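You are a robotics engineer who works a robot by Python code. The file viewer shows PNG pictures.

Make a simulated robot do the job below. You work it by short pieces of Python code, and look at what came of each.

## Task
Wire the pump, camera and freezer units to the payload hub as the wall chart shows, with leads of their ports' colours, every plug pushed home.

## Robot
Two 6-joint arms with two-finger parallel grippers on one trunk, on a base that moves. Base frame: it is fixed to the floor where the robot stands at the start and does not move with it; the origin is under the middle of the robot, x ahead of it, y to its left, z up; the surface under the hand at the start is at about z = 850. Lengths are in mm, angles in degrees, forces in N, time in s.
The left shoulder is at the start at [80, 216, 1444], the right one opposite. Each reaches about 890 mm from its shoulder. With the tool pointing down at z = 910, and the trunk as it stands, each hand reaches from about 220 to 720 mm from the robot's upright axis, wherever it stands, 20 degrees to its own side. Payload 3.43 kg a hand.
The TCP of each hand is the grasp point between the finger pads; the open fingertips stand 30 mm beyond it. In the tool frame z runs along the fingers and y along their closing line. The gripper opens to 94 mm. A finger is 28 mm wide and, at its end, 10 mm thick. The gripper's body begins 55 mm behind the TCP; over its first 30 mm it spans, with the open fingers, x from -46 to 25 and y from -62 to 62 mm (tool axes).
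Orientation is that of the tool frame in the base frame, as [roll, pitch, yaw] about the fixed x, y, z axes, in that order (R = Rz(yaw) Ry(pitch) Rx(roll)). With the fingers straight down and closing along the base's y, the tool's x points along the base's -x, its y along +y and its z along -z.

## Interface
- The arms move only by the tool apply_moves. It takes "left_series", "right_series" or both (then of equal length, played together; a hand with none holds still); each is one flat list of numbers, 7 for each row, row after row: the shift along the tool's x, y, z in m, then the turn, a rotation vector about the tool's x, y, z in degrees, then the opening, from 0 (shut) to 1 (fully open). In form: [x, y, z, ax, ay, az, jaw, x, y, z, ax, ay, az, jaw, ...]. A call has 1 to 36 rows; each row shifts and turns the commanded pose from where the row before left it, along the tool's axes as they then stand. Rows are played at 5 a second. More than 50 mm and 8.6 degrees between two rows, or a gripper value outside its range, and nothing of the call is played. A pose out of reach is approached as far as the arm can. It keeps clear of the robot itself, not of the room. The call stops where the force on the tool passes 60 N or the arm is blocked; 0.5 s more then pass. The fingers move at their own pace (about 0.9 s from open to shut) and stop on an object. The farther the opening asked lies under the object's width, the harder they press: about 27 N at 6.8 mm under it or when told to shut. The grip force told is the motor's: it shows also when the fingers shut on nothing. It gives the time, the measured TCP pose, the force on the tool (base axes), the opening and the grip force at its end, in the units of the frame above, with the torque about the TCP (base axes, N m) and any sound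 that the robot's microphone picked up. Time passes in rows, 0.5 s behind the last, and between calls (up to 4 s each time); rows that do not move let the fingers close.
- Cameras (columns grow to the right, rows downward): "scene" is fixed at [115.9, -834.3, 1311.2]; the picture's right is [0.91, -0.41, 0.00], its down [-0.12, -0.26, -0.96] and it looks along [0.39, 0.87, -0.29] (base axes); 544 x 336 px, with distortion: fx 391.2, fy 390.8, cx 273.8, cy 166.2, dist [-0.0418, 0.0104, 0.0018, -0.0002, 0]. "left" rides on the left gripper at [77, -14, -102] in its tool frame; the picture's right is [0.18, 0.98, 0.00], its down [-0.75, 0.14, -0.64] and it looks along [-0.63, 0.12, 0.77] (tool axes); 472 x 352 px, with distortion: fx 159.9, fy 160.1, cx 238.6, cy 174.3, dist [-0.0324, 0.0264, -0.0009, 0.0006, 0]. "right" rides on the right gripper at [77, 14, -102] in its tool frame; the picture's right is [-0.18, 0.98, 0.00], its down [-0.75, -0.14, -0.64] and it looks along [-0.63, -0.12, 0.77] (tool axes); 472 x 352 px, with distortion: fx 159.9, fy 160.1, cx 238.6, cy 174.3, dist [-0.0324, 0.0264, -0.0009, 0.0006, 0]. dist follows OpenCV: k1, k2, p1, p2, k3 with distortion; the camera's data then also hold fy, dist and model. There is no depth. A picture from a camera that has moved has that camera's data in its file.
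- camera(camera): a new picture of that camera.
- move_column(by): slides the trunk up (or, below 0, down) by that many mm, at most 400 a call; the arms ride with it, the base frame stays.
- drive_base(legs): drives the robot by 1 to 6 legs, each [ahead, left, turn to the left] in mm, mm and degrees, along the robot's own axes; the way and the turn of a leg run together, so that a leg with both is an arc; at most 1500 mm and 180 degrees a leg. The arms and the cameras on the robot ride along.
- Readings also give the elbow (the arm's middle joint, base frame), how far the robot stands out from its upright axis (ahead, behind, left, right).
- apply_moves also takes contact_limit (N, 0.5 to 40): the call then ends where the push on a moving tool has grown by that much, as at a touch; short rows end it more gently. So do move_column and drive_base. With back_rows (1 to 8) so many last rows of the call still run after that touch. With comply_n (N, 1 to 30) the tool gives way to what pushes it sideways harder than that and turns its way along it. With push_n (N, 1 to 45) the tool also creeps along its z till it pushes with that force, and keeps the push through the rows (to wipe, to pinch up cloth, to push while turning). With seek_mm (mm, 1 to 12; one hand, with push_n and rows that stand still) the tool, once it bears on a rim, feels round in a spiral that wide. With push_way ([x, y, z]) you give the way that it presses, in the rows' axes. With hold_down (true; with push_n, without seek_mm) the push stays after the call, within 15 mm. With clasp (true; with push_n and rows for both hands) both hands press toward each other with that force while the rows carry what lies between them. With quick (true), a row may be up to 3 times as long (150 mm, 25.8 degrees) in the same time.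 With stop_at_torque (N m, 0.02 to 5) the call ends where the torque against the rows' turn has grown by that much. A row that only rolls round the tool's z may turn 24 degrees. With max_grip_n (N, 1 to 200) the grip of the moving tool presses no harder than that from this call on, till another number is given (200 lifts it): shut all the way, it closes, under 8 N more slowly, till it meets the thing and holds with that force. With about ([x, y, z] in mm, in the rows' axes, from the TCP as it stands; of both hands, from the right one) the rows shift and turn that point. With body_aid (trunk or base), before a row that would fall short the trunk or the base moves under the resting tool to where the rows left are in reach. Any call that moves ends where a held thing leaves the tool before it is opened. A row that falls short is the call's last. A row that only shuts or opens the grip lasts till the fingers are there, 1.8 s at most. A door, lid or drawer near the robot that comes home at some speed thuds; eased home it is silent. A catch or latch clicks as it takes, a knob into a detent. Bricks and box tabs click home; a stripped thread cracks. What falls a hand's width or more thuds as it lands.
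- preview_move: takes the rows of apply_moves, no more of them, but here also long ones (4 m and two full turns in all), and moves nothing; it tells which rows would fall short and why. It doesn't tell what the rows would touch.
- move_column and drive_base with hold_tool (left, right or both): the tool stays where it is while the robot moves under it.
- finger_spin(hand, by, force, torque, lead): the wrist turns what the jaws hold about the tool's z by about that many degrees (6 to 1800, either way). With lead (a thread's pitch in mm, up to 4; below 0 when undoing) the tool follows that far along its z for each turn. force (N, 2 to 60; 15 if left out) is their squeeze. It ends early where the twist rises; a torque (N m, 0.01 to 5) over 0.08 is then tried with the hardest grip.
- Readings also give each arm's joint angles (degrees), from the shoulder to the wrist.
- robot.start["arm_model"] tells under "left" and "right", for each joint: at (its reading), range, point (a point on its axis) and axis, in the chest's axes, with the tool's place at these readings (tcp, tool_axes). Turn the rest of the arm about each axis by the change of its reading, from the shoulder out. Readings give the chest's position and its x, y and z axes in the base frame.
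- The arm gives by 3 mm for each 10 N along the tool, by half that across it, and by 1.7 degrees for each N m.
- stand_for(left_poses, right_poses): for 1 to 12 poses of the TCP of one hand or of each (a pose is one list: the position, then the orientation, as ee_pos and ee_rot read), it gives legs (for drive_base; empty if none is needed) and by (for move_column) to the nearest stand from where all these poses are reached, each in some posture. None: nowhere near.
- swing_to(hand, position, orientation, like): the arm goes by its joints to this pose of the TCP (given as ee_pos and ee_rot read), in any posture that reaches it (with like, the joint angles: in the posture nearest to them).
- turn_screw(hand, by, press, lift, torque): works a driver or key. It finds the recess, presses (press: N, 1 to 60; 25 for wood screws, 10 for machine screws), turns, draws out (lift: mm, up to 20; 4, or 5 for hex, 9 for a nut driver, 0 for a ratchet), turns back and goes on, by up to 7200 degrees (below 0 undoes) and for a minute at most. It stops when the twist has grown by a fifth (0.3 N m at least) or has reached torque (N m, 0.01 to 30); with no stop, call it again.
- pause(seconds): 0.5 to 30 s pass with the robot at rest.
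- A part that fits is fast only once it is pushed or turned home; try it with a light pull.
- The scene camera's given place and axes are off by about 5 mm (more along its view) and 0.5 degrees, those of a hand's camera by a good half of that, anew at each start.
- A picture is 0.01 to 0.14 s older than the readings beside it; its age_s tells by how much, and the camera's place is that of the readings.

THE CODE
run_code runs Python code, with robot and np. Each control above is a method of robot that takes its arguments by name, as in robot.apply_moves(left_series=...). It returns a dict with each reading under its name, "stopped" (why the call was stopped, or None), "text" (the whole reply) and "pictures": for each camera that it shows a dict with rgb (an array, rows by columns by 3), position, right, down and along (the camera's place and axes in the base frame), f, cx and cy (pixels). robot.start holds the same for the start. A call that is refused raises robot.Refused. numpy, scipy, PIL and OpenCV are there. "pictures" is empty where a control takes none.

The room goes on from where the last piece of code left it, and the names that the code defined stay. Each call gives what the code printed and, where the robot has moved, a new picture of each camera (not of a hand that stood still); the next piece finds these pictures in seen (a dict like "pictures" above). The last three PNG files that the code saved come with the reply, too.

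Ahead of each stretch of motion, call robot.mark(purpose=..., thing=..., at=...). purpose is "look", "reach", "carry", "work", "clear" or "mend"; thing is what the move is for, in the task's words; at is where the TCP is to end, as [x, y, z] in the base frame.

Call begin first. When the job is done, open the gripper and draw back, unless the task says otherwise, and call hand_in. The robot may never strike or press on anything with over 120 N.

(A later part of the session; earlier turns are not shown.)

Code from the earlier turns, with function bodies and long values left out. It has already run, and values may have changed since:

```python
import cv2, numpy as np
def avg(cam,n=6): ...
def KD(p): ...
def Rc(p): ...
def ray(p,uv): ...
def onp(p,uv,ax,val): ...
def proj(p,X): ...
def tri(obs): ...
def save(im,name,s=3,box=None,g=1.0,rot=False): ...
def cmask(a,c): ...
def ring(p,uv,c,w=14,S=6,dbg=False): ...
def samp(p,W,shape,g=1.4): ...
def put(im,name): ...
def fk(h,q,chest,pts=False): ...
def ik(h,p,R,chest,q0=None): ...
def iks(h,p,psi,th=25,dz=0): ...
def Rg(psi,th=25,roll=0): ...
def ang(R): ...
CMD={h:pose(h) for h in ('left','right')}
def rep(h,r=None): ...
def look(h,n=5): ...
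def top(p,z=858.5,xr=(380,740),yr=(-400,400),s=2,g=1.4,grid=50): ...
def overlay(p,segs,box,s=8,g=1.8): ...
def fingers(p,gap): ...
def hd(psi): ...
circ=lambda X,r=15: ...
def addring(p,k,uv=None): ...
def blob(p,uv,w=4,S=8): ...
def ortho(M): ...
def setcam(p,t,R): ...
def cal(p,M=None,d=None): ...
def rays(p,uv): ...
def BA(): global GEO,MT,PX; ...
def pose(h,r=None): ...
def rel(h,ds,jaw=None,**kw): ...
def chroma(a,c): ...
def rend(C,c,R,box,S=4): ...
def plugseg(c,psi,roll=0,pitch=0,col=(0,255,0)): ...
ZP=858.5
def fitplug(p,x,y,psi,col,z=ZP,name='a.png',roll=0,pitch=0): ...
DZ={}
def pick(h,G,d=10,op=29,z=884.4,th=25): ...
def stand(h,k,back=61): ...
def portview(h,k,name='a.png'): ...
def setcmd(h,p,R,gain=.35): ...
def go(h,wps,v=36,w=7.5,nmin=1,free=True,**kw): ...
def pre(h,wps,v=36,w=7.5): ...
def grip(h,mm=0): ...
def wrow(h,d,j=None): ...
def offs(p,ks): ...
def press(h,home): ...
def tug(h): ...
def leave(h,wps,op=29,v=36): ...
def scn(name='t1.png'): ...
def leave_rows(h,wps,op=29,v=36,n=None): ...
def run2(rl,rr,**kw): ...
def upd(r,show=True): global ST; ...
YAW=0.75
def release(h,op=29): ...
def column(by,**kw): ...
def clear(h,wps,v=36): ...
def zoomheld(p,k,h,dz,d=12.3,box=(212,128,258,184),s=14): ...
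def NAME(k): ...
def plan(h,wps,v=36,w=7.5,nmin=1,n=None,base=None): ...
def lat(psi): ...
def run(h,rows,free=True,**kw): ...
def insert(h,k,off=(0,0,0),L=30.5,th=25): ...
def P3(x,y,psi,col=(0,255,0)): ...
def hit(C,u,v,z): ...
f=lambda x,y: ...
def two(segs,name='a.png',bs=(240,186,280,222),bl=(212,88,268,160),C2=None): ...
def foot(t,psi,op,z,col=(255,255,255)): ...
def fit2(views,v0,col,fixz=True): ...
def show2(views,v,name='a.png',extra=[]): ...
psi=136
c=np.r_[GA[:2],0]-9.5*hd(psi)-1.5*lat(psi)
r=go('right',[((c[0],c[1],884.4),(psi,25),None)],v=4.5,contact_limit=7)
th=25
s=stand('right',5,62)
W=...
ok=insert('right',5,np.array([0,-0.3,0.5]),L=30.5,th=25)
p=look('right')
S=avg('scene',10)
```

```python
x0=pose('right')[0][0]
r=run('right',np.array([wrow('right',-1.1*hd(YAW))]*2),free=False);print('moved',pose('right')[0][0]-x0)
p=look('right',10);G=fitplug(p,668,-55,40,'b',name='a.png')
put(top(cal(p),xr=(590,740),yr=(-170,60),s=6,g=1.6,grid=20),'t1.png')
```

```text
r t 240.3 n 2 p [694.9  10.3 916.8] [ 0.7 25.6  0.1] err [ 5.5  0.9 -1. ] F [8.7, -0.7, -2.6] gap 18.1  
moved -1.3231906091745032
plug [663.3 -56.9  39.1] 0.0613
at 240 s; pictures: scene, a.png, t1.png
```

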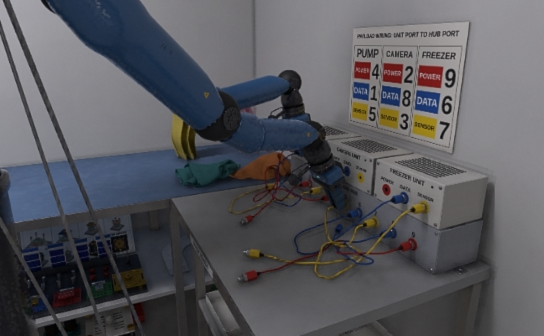

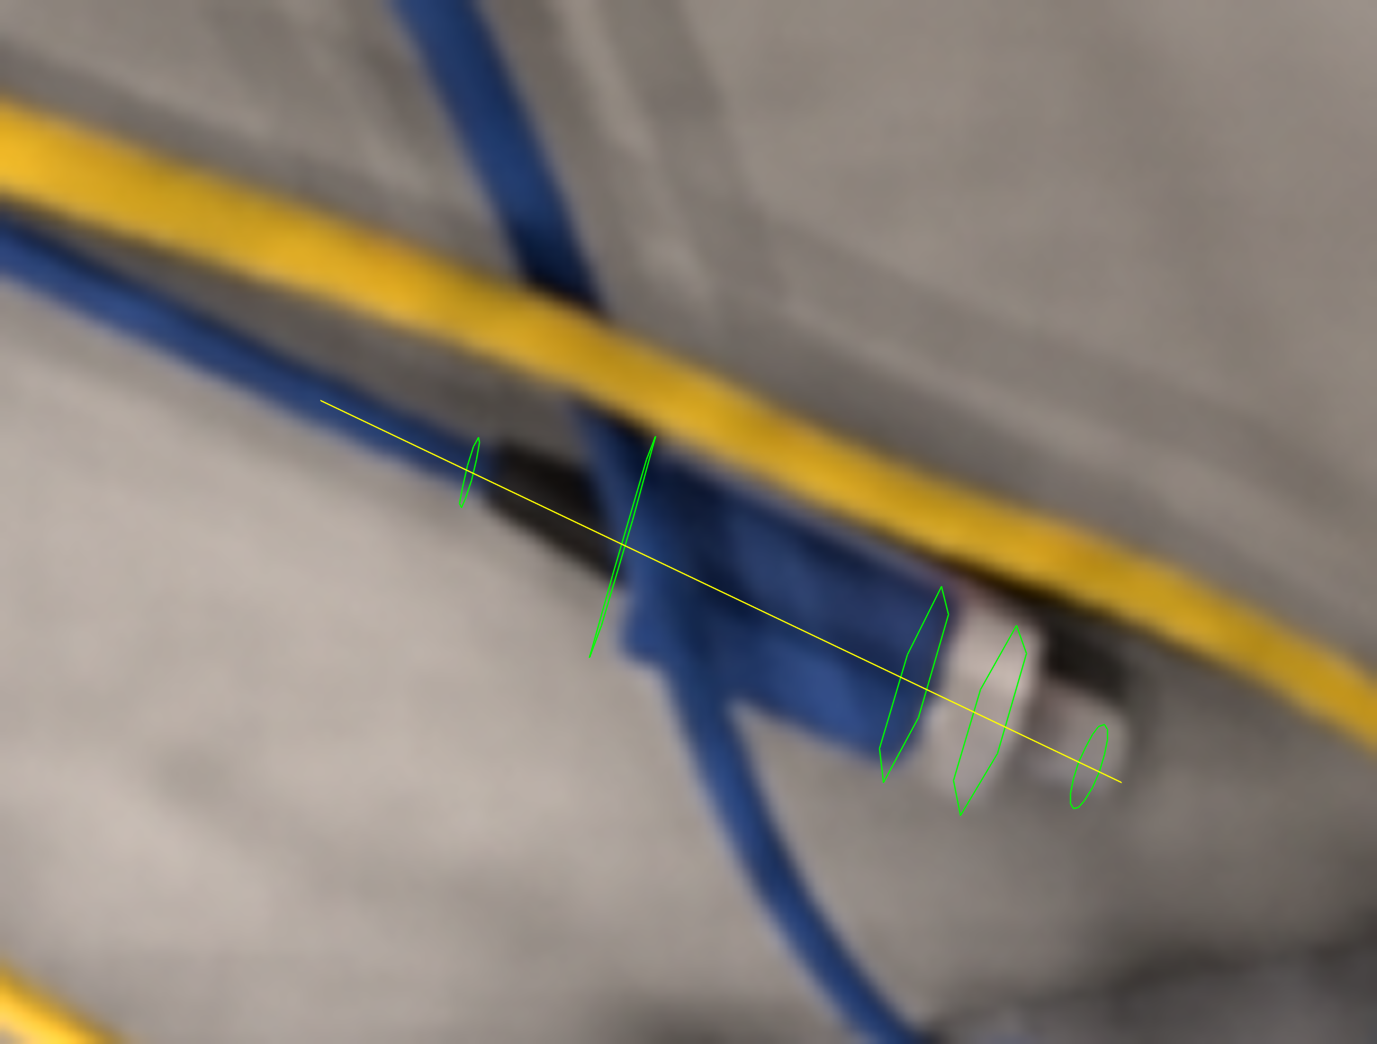

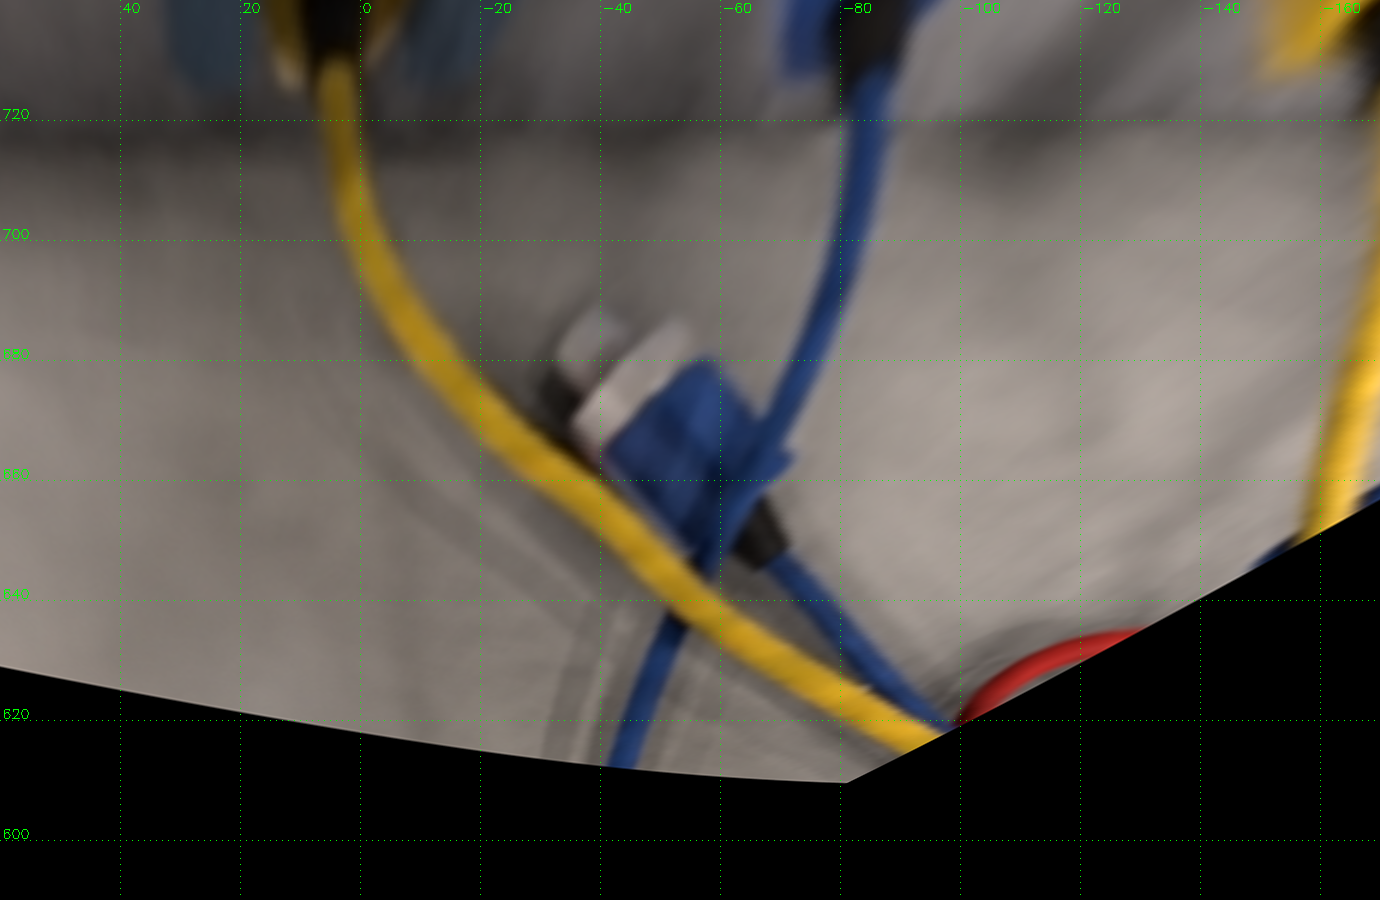

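```python
p_prev=p;S_prev=S
psi=39;c=np.r_[G[:2],0]-10*hd(psi);e=c-38*hd(psi)-8*lat(psi)
W=[((680,10,948),(0.75,25),30),((655,-40,952),(20,24),None),((e[0],e[1],925),(psi,22),None)]
clear('right',W);pre('right',W)
robot.mark(purpose='reach',thing='free blue plug of the hub 8 lead',at=[float(c[0]),float(c[1]),884.4])
leave('right',W,op=30)
p=look('right',10);save(p,'l.png',3,g=1.4);G=fitplug(p,*G,'b',name='a.png')
S=avg('scene',10);S['hand']='scene';save(S,'s.png',9,box=(260,180,430,290),g=1.5)
```

```text
clear face 21 table 108 rows 9
9 every row is in reach
r t 243.3 n 11 p [633.  -90.9 925.6] [39.  22.  -0.3] err [1.9 2.4 0.6] F [0.3, -0.3, 0.2] gap 30.3  
plug [662.3 -56.6  43.7] 0.0704
at 243 s; pictures: scene, right, l.png, a.png, s.png
```

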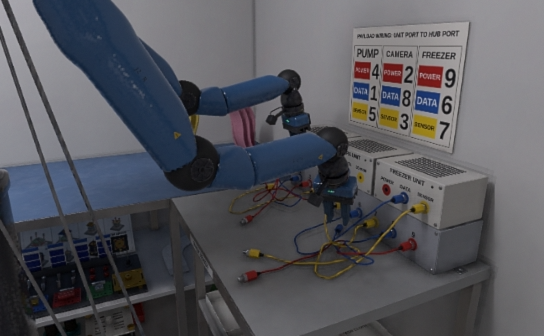

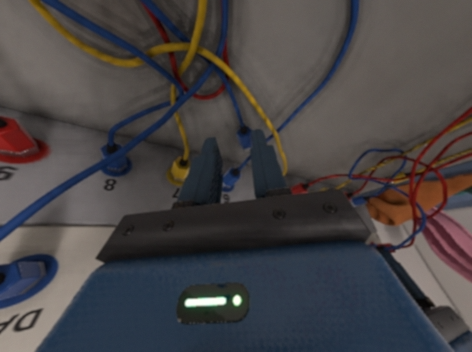

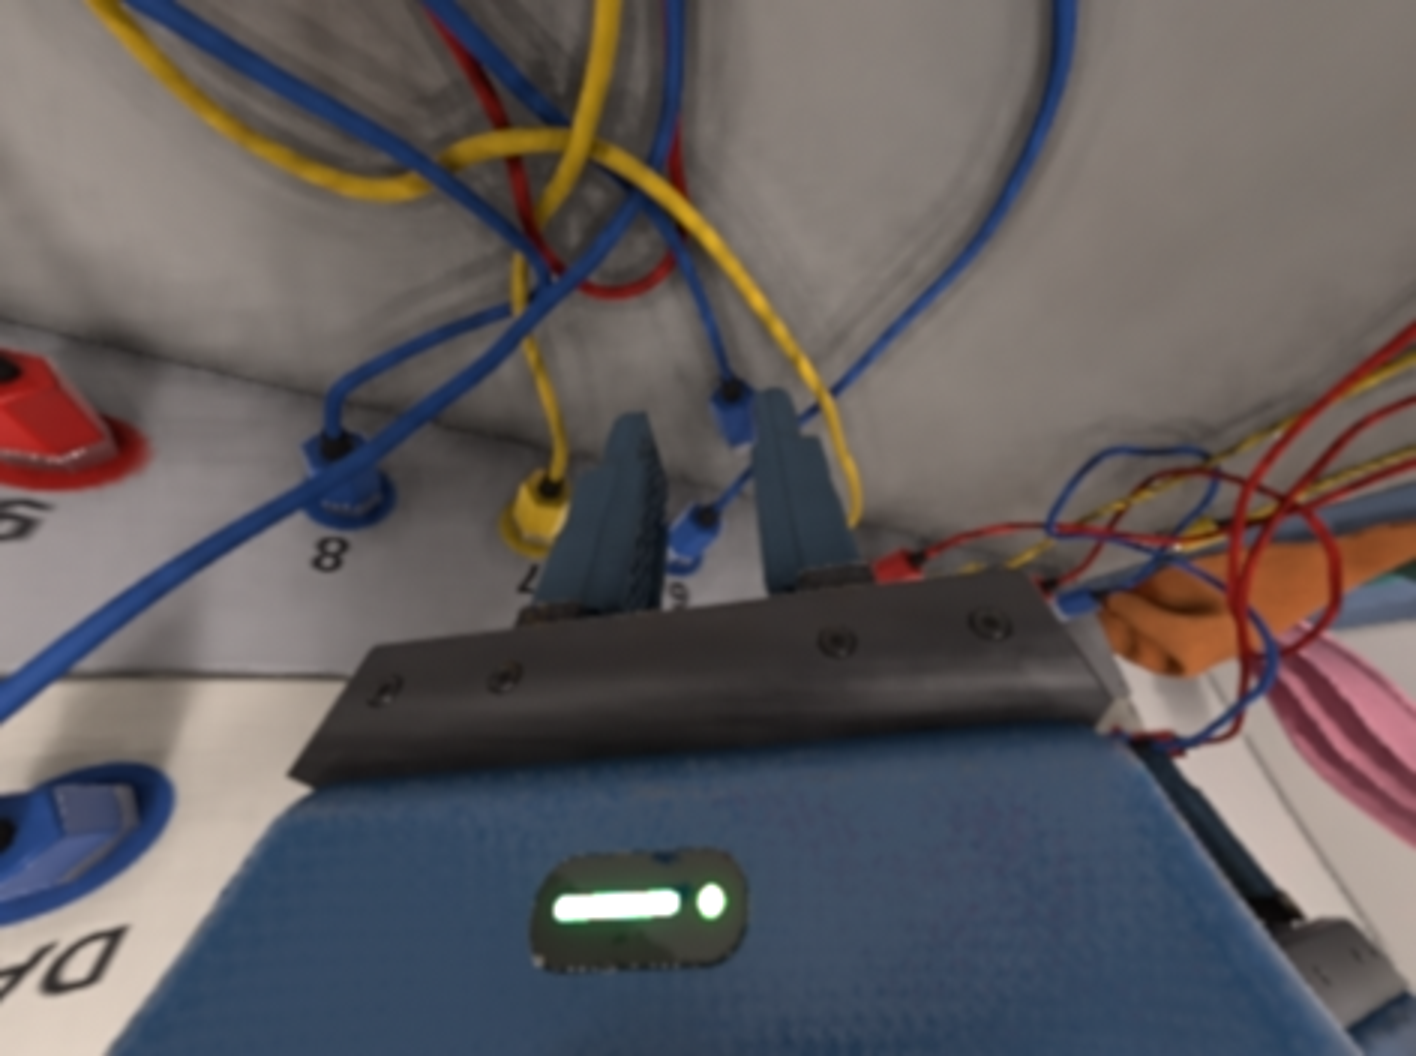

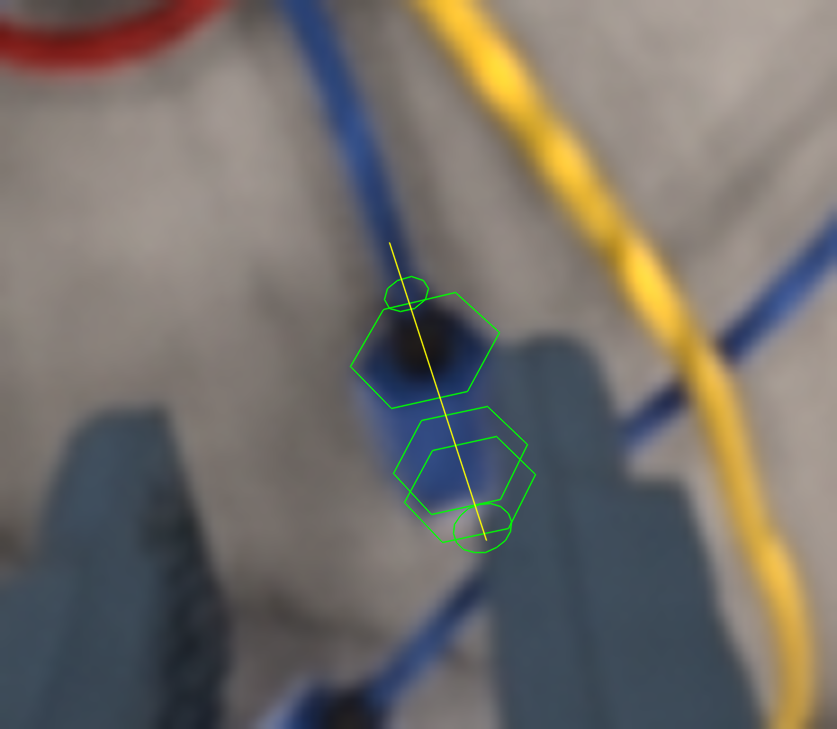

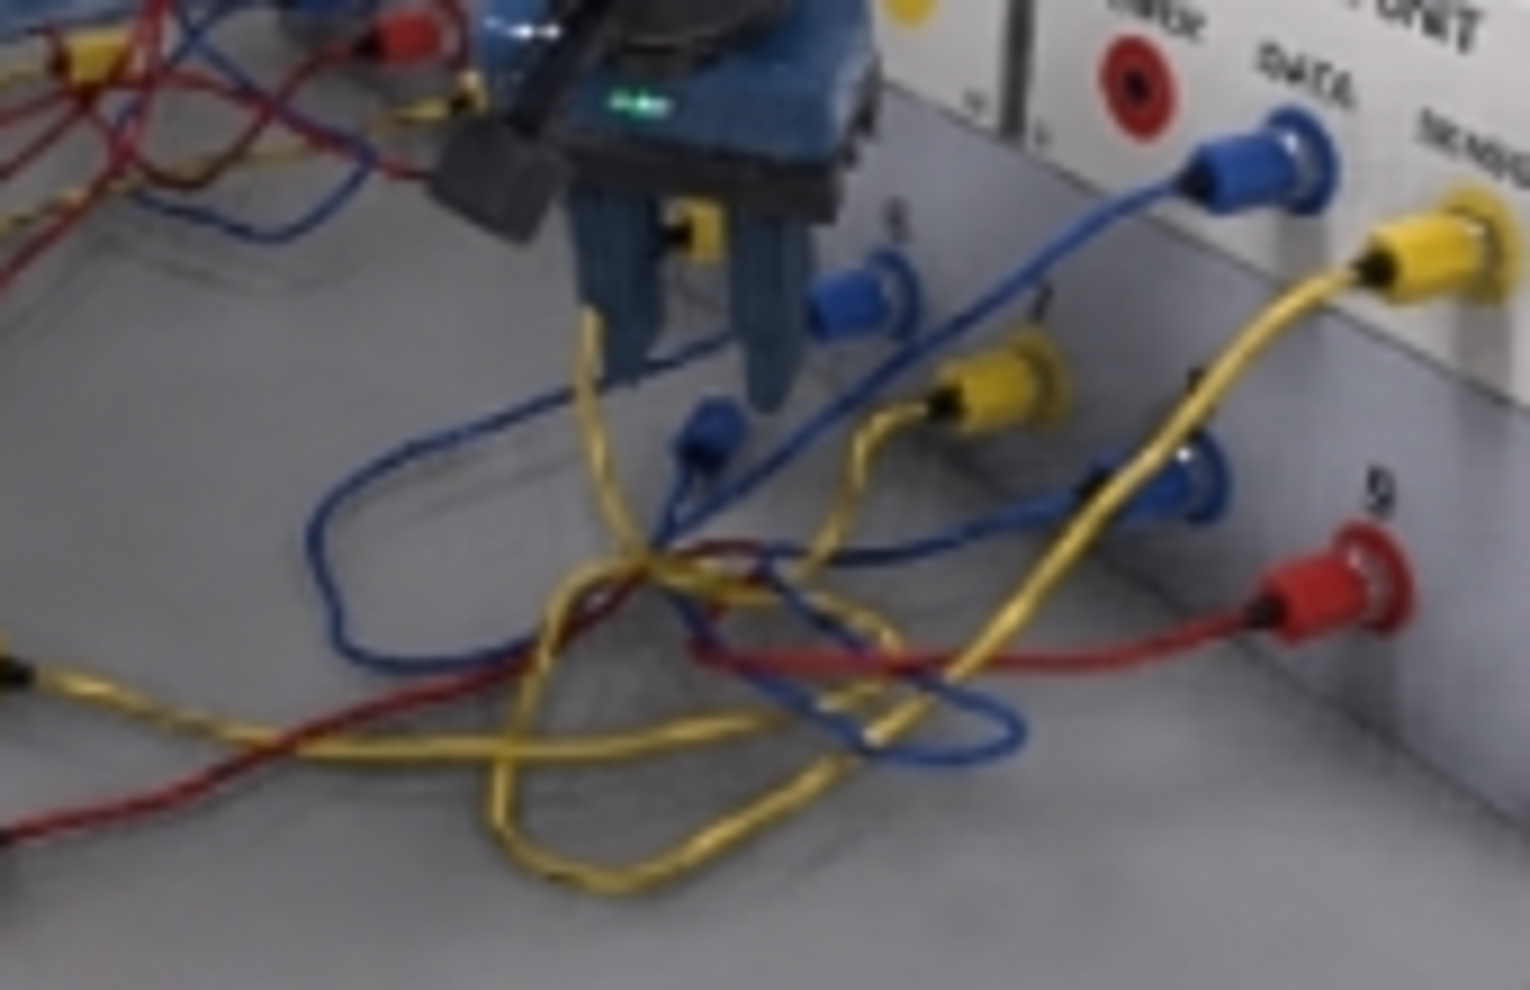

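```python
def tri(CA,A,CB,B,zs=np.arange(852,930,.5)):
    B=np.array(B,float);Bd=np.vstack([np.linspace(a,b,30) for a,b in zip(B,B[1:])]);out=[]
    for a in A:
        P=np.array([hit(CA,a[0],a[1],z) for z in zs]);uv=proj(CB,P);d=np.linalg.norm(uv[:,None]-Bd[None],axis=2).min(1);i=np.nanargmin(d);out.append(np.r_[P[i],d[i]])
    return np.array(out)
f3=lambda L:[(x/3-.5+.17,y/3-.5+.17) for x,y in L]
C1,C0=cal(p),cal(p_prev)
h6=tri(C1,f3([(722,500),(748,470),(810,412),(835,390),(900,325)]),C0,f3([(480,440),(440,400),(405,330),(385,260),(360,190),(320,90),(270,0)]))
y3=tri(C1,f3([(855,520),(848,470),(825,395),(790,345),(745,280),(700,225)]),C0,f3([(700,405),(680,370),(650,338),(590,303),(500,265),(400,220),(300,182),(150,128),(0,72)]))
Gb=np.array([663.0,-57,0]);uv_=lambda P:np.c_[(P[:,:3]-Gb)@hd(40),(P[:,:3]-Gb)@lat(40),P[:,2:]].round(1)
print(h6.round(1),uv_(h6),y3.round(1),uv_(y3),sep='\n')
CS_=cal(S);f9=lambda L:[(260+x/9-.5,180+y/9-.5) for x,y in L]
print(uv_(tri(C1,f3([(825,395),(790,345),(745,280),(700,225),(650,180)]),CS_,f9([(600,270),(587,340),(592,420),(608,500),(635,550),(680,585)]))))
print(uv_(tri(C1,f3([(748,470),(810,412),(835,390),(900,325),(970,255)]),CS_,f9([(790,320),(700,350),(600,385),(500,420),(400,460),(325,510)]))))
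print('red loop',uv_(np.array([np.r_[hit(C1,*q,857),0] for q in f3([(600,290),(650,285),(678,255)])])))
print('own cord',uv_(np.array([np.r_[hit(C1,*q,856),0] for q in f3([(728,375),(705,305),(680,245)])])))
```

```text
[[683.8 -54.3 888.    0.4]
 [664.6 -53.4 885.    0.4]
 [635.7 -44.3 875.5   0.2]
 [625.3 -40.9 872.5   0.6]
 [603.3 -26.5 855.5  48.5]]
[[ 17.7 -11.3 888.    0.4]
 [  3.5   1.7 885.    0.4]
 [-12.7  27.3 875.5   0.2]
 [-18.5  36.6 872.5   0.6]
 [-26.1  61.7 855.5  48.5]]
[[ 671.6    7.9  890.5    0.3]
 [ 650.3  -14.2  883.     0.3]
 [ 622.7  -49.4  880.5    0.6]
 [ 614.1  -69.6  876.     0.3]
 [ 612.2  -84.8  857.5   15. ]
 [ 606.5 -102.8  852.    78.4]]
[[ 48.3  44.2 890.5   0.3]
 [ 17.8  41.  883.    0.3]
 [-26.   31.7 880.5   0.6]
 [-45.6  21.8 876.    0.3]
 [-56.8  11.4 857.5  15. ]
 [-72.7   1.2 852.   78.4]]
[[  -0.9   35.7  858.5    0. ]
 [ -35.4   22.7  865.     0. ]
 [ -61.1   11.3  863.5    0. ]
 [ -92.     3.8  886.     0. ]
 [-116.1    0.4  915.     0. ]]
[[  1.3   1.8 886.5   0.1]
 [-13.9  27.2 876.5   0.2]
 [-17.9  36.7 872.    0. ]
 [-35.   58.2 865.    0.2]
 [-46.3  80.3 853.5   0.1]]
red loop [[-63.5 -32.2 857.    0. ]
 [-61.5 -17.  857.    0. ]
 [-68.7  -6.4 857.    0. ]]
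own cord [[-18.4  -0.2 856.    0. ]
 [-50.   -2.4 856.    0. ]
 [-70.9  -5.3 856.    0. ]]
at 243 s; pictures: none, as the robot has not moved
```

```python
psi=40;Gb=np.array([662.9,-56.9,0]);U=lambda u,v,z:Gb+u*hd(psi)+v*lat(psi)+[0,0,z]
A=(psi,25)
W=[(U(-44,-4,903),A,28),(U(-39,-3,886),A,None),(U(-30,0,885.3),A,None),(U(-10,0,884.4),A,None)]
clear('right',W);pre('right',W)
r=go('right',W,v=6,contact_limit=6)
p=look('right');save(p,'a.png',9,box=(170,70,310,190),g=1.8)
```

```text
clear face 24 table 65 rows 3
3 every row is in reach
r t 246.8 n 13 p [654.  -62.3 885.3] [40.  25.  -0.1] err [-1.2  1.   0.9] F [-0.4, -0.1, -0.2] gap 28.3
at 247 s; pictures: scene, right, a.png
```

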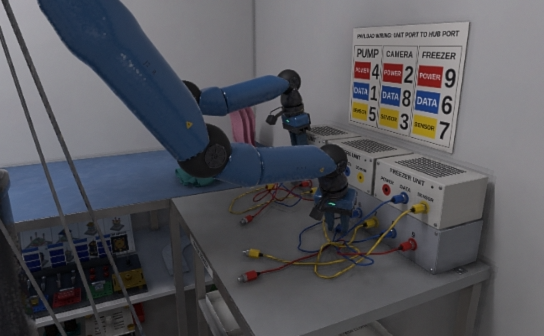

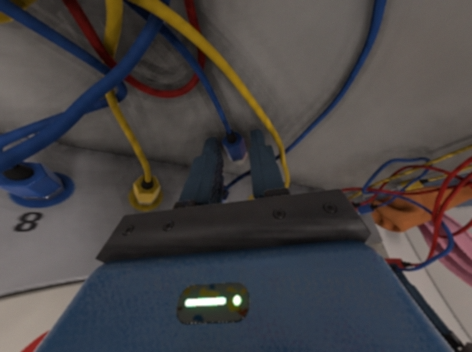

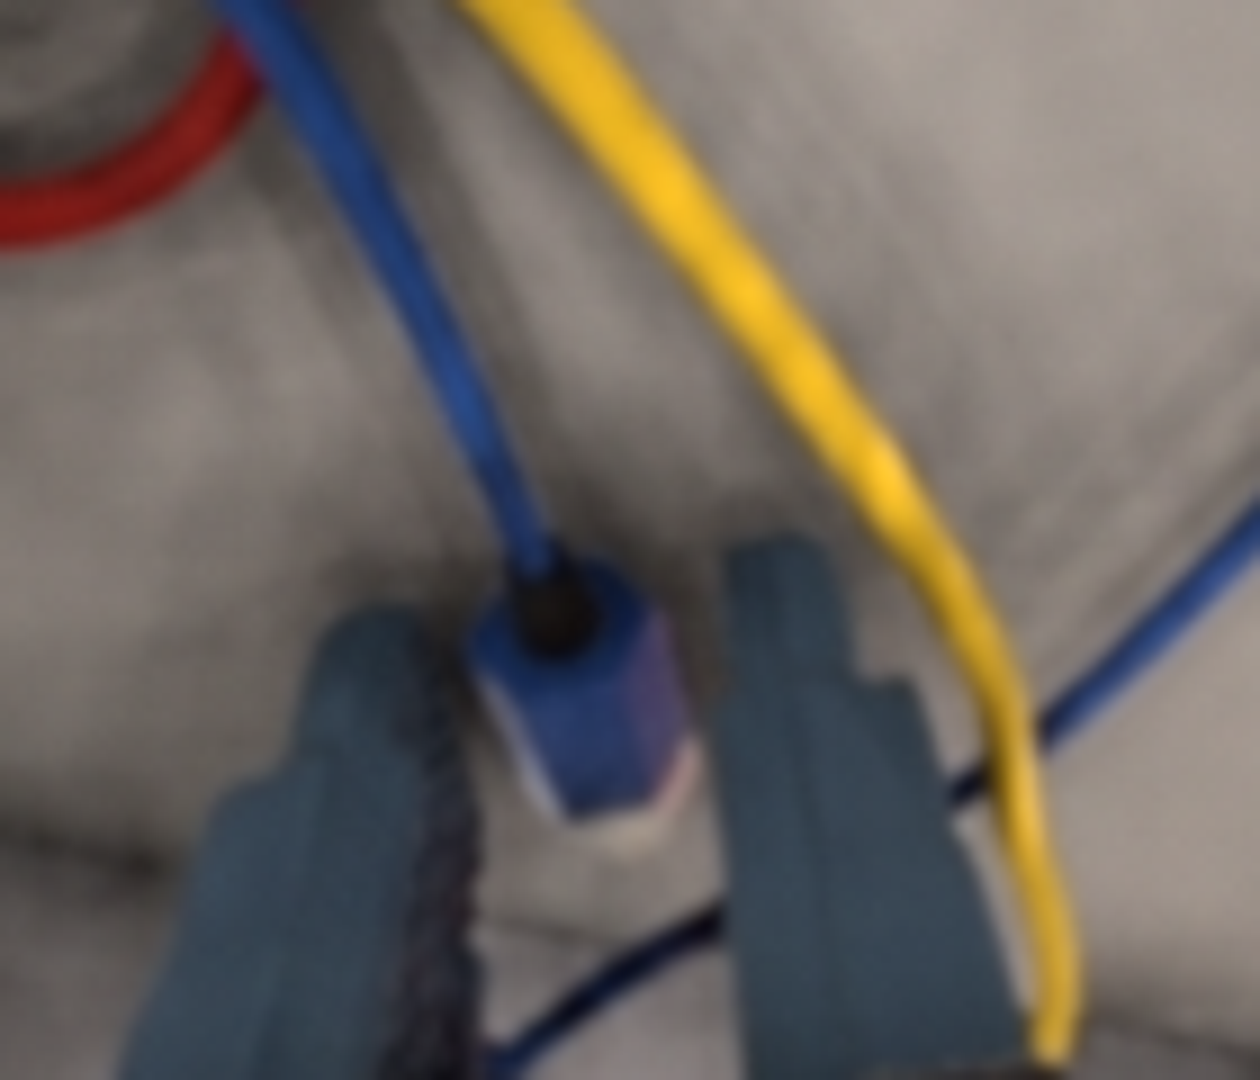

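```python
z1=pose('right')[0][2];grip('right',0);DZ['right']=(z1+pose('right')[0][2])/2-ZP;print(DZ)
p=look('right');put(zoomheld(p,'CD','right',DZ['right'],d=12,box=(205,115,275,175)),'a.png')
s=stand('right','CD',62)
W=[(U(-36,-4,887),A,None),(U(-46,-6,905),A,None),(U(-48,-2,940),(36,25),None),((635,-45,985),(20,25),None),((648,0,1013),(3,25),None),(s+[0,0,1],(YAW,25),None)]
clear('right',W);pre('right',W)
```

```text
r t 247.7 n 1 p [653.7 -62.4 884.5] [40.  24.9 -0.1] err [-1.1  0.6 -0.2] F [0.2, 0.5, -0.5] gap 18.1  
{'left': np.float64(25.742441840089555), 'right': np.float64(26.441008376124046)}
clear face 31 table 66 rows 9
9 every row is in reach
at 248 s; pictures: scene, right, a.png
```

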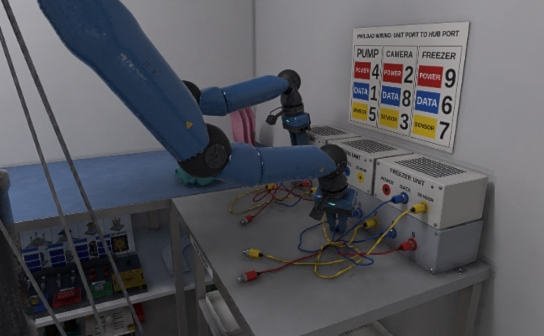

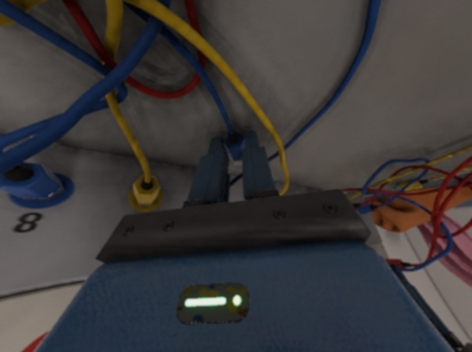

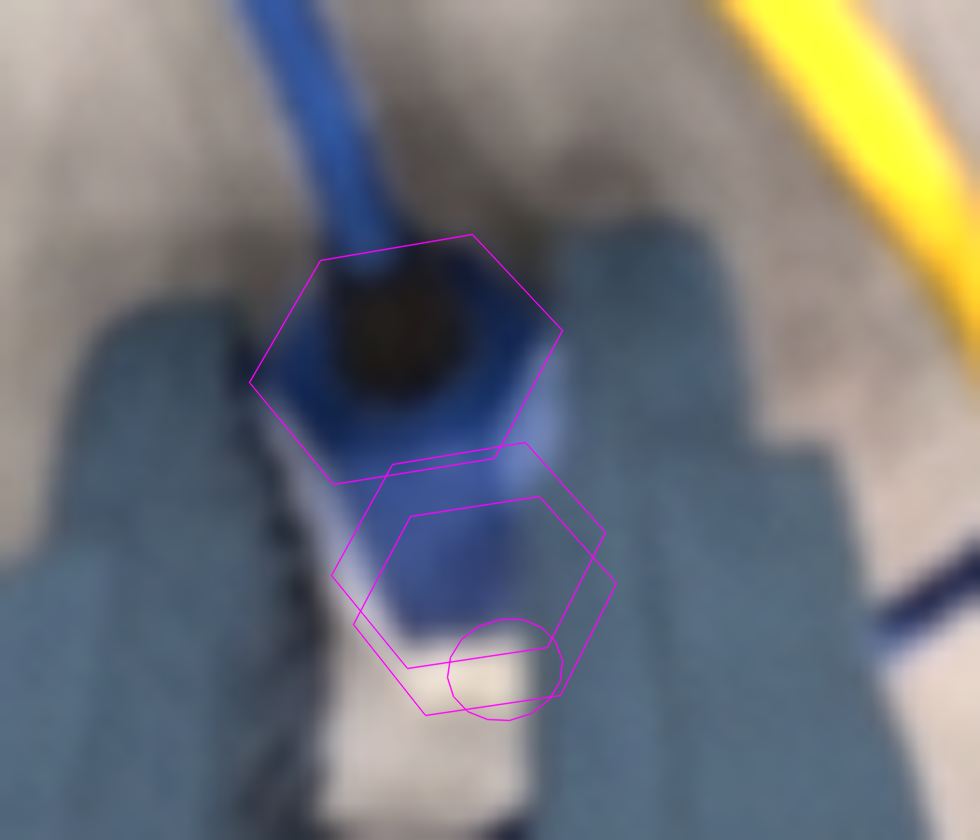

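```python
robot.mark(purpose='carry',thing='blue plug to the camera data port',at=[float(x) for x in s])
go('right',W,v=16)
p=portview('right','CD');off=offs(p,['CP','CS']);print(off);put(zoomheld(p,'CD','right',DZ['right'],d=12),'b.png')
S=avg('scene',10);S['hand']='scene';save(S,'s.png',7,box=(200,140,430,295),g=1.5)
```

```text
r t 251.0 n 15 p [ 664.6    9.7 1016.9] [ 0.7 25.   0.1] err [-0.2  0.1  0.3] F [-0.2, -0.5, -0.7] gap 18.1  
  ring CP [0.41, 0.47] 13.5
  ring CS [-5.54, -2.2] 8.9
[ 0.  -2.6 -0.9]
at 251 s; pictures: scene, right, a.png, b.png, s.png
```

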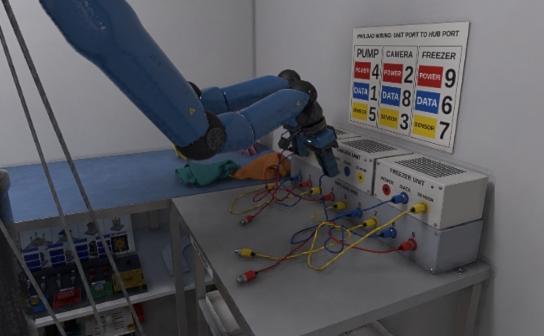

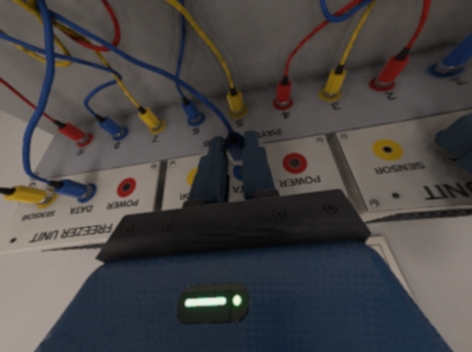

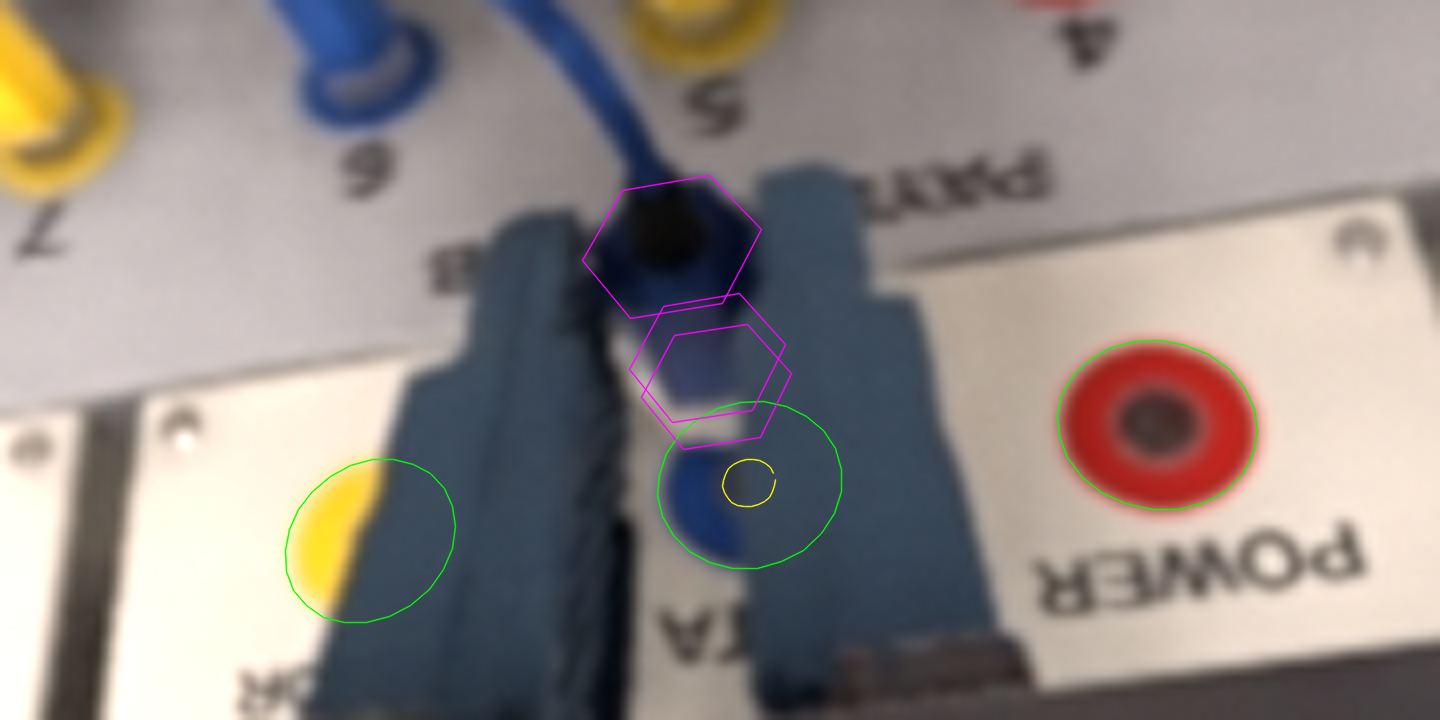

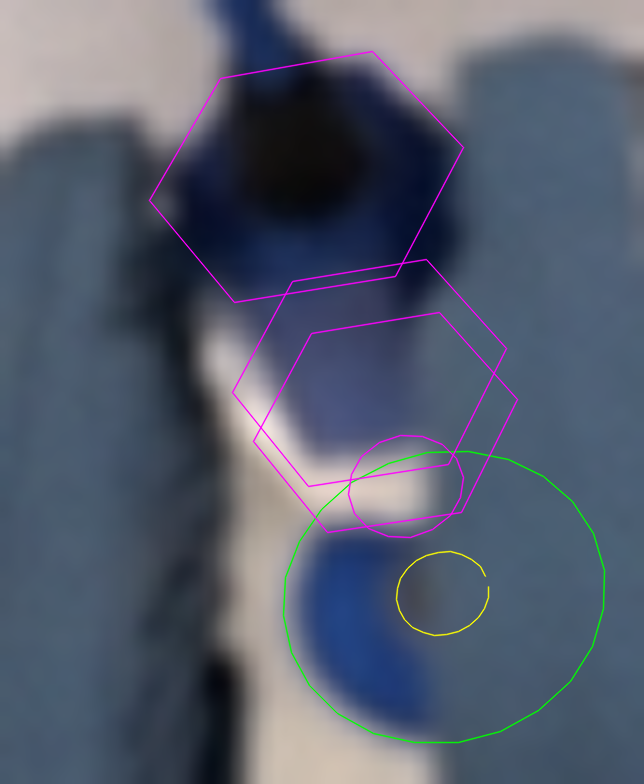

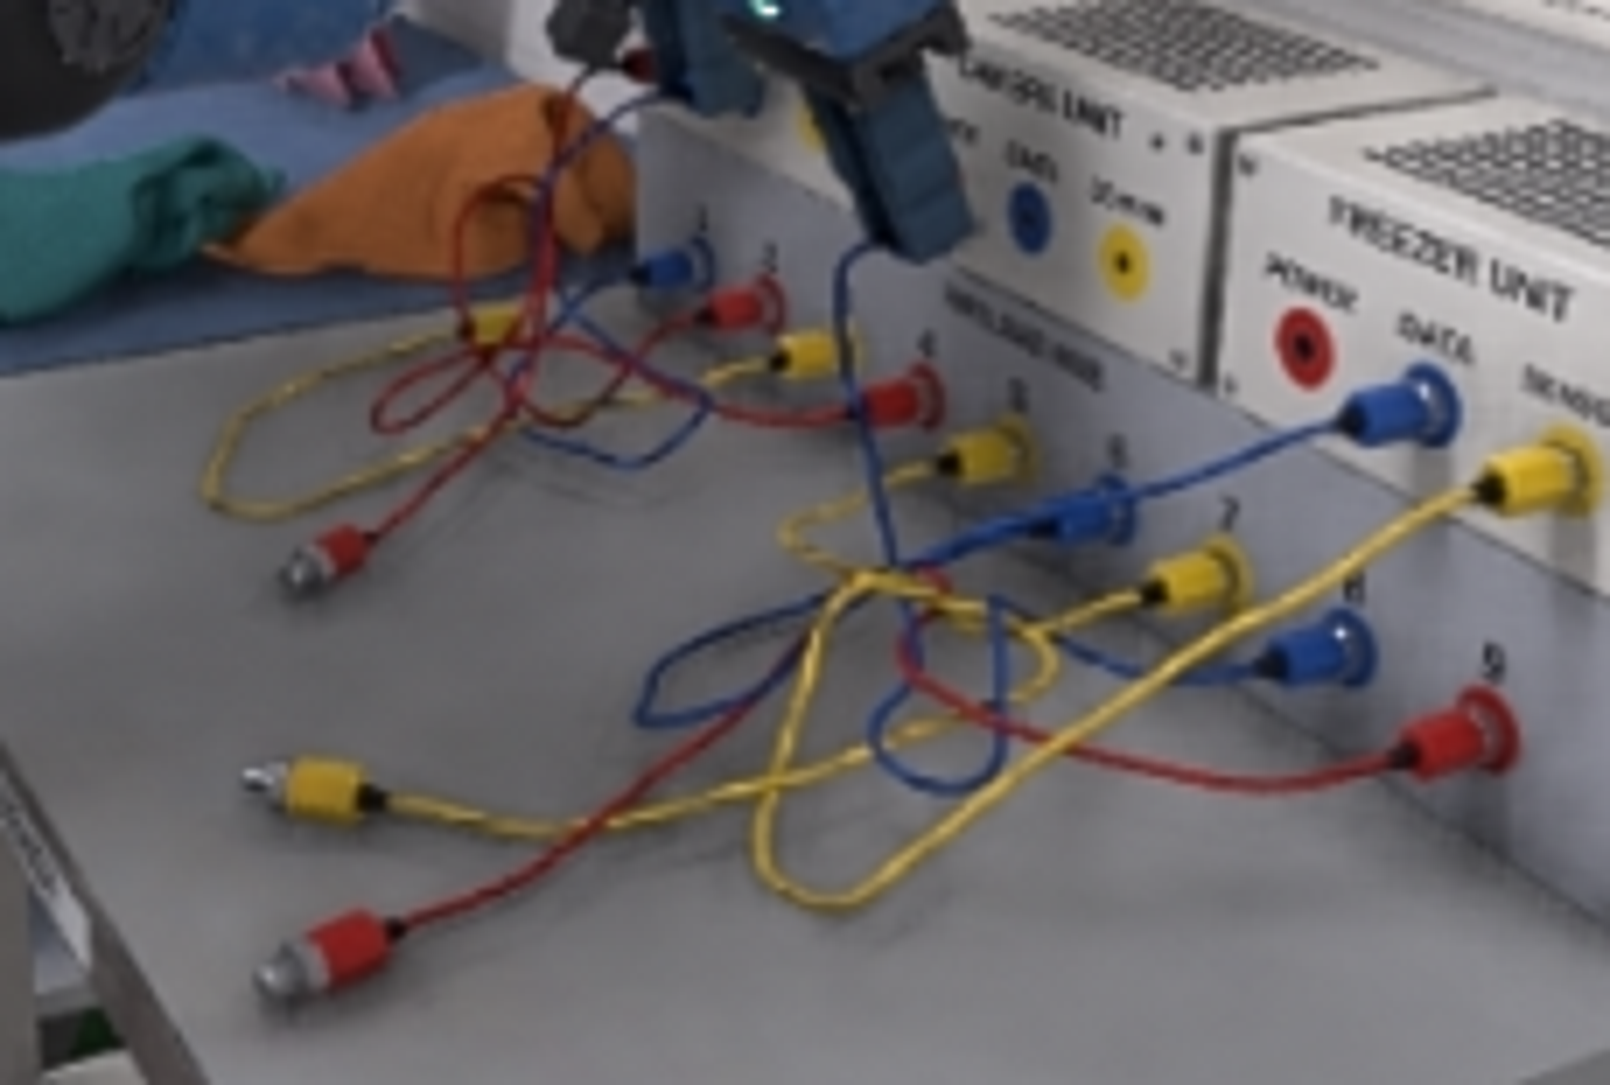

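```python
def tug(h):
    x0=pose(h)[0][0];d=CMD[h][0][0]-(x0-5.3)
    r=run(h,np.array([wrow(h,-f*d*hd(YAW)) for f in (.4,.3,.2,.1)]),free=False)
    print('  pull',r[h+'_force'][0],'moved',round(pose(h)[0][0]-x0,1));return r[h+'_force'][0]>2.5 and pose(h)[0][0]-x0>-2.5
ok=insert('right','CD',np.array([0,0.3,0.4]),L=30,th=25);print(ok)
S=scn();save(S,'s.png',7,box=(200,140,430,295),g=1.5)
```

```text
r t 251.9 n 3 p [ 681.1    9.4 1016.2] [ 0.7 25.   0.1] err [ 0.3 -0.7 -0.8] F [0.4, -0.9, -0.4] gap 18.1  
r t 253.3 n 6 p [ 689.9    9.5 1016.1] [ 0.7 24.5  0.1] err [-2.4 -0.8 -0.9] F [-5.8, -0.7, -2.9] gap 18.1  
r t 255.0 n 7 p [ 696.3    9.4 1016.8] [ 0.7 23.9 -0. ] err [-7.5 -1.  -0.2] F [-14.9, 0.2, -2.8] gap 18.1 ['heard: snap'] 
  depth vs home -0.5
r t 256.0 n 4 p [ 696.    9. 1017.] [ 0.7 25.2  0.1] err [ 5.  -1.3 -0. ] F [8.6, -0.5, -5.5] gap 18.1  
  pull 8.6 moved -0.3
True
at 256 s; pictures: scene, right, t1.png, s.png
```

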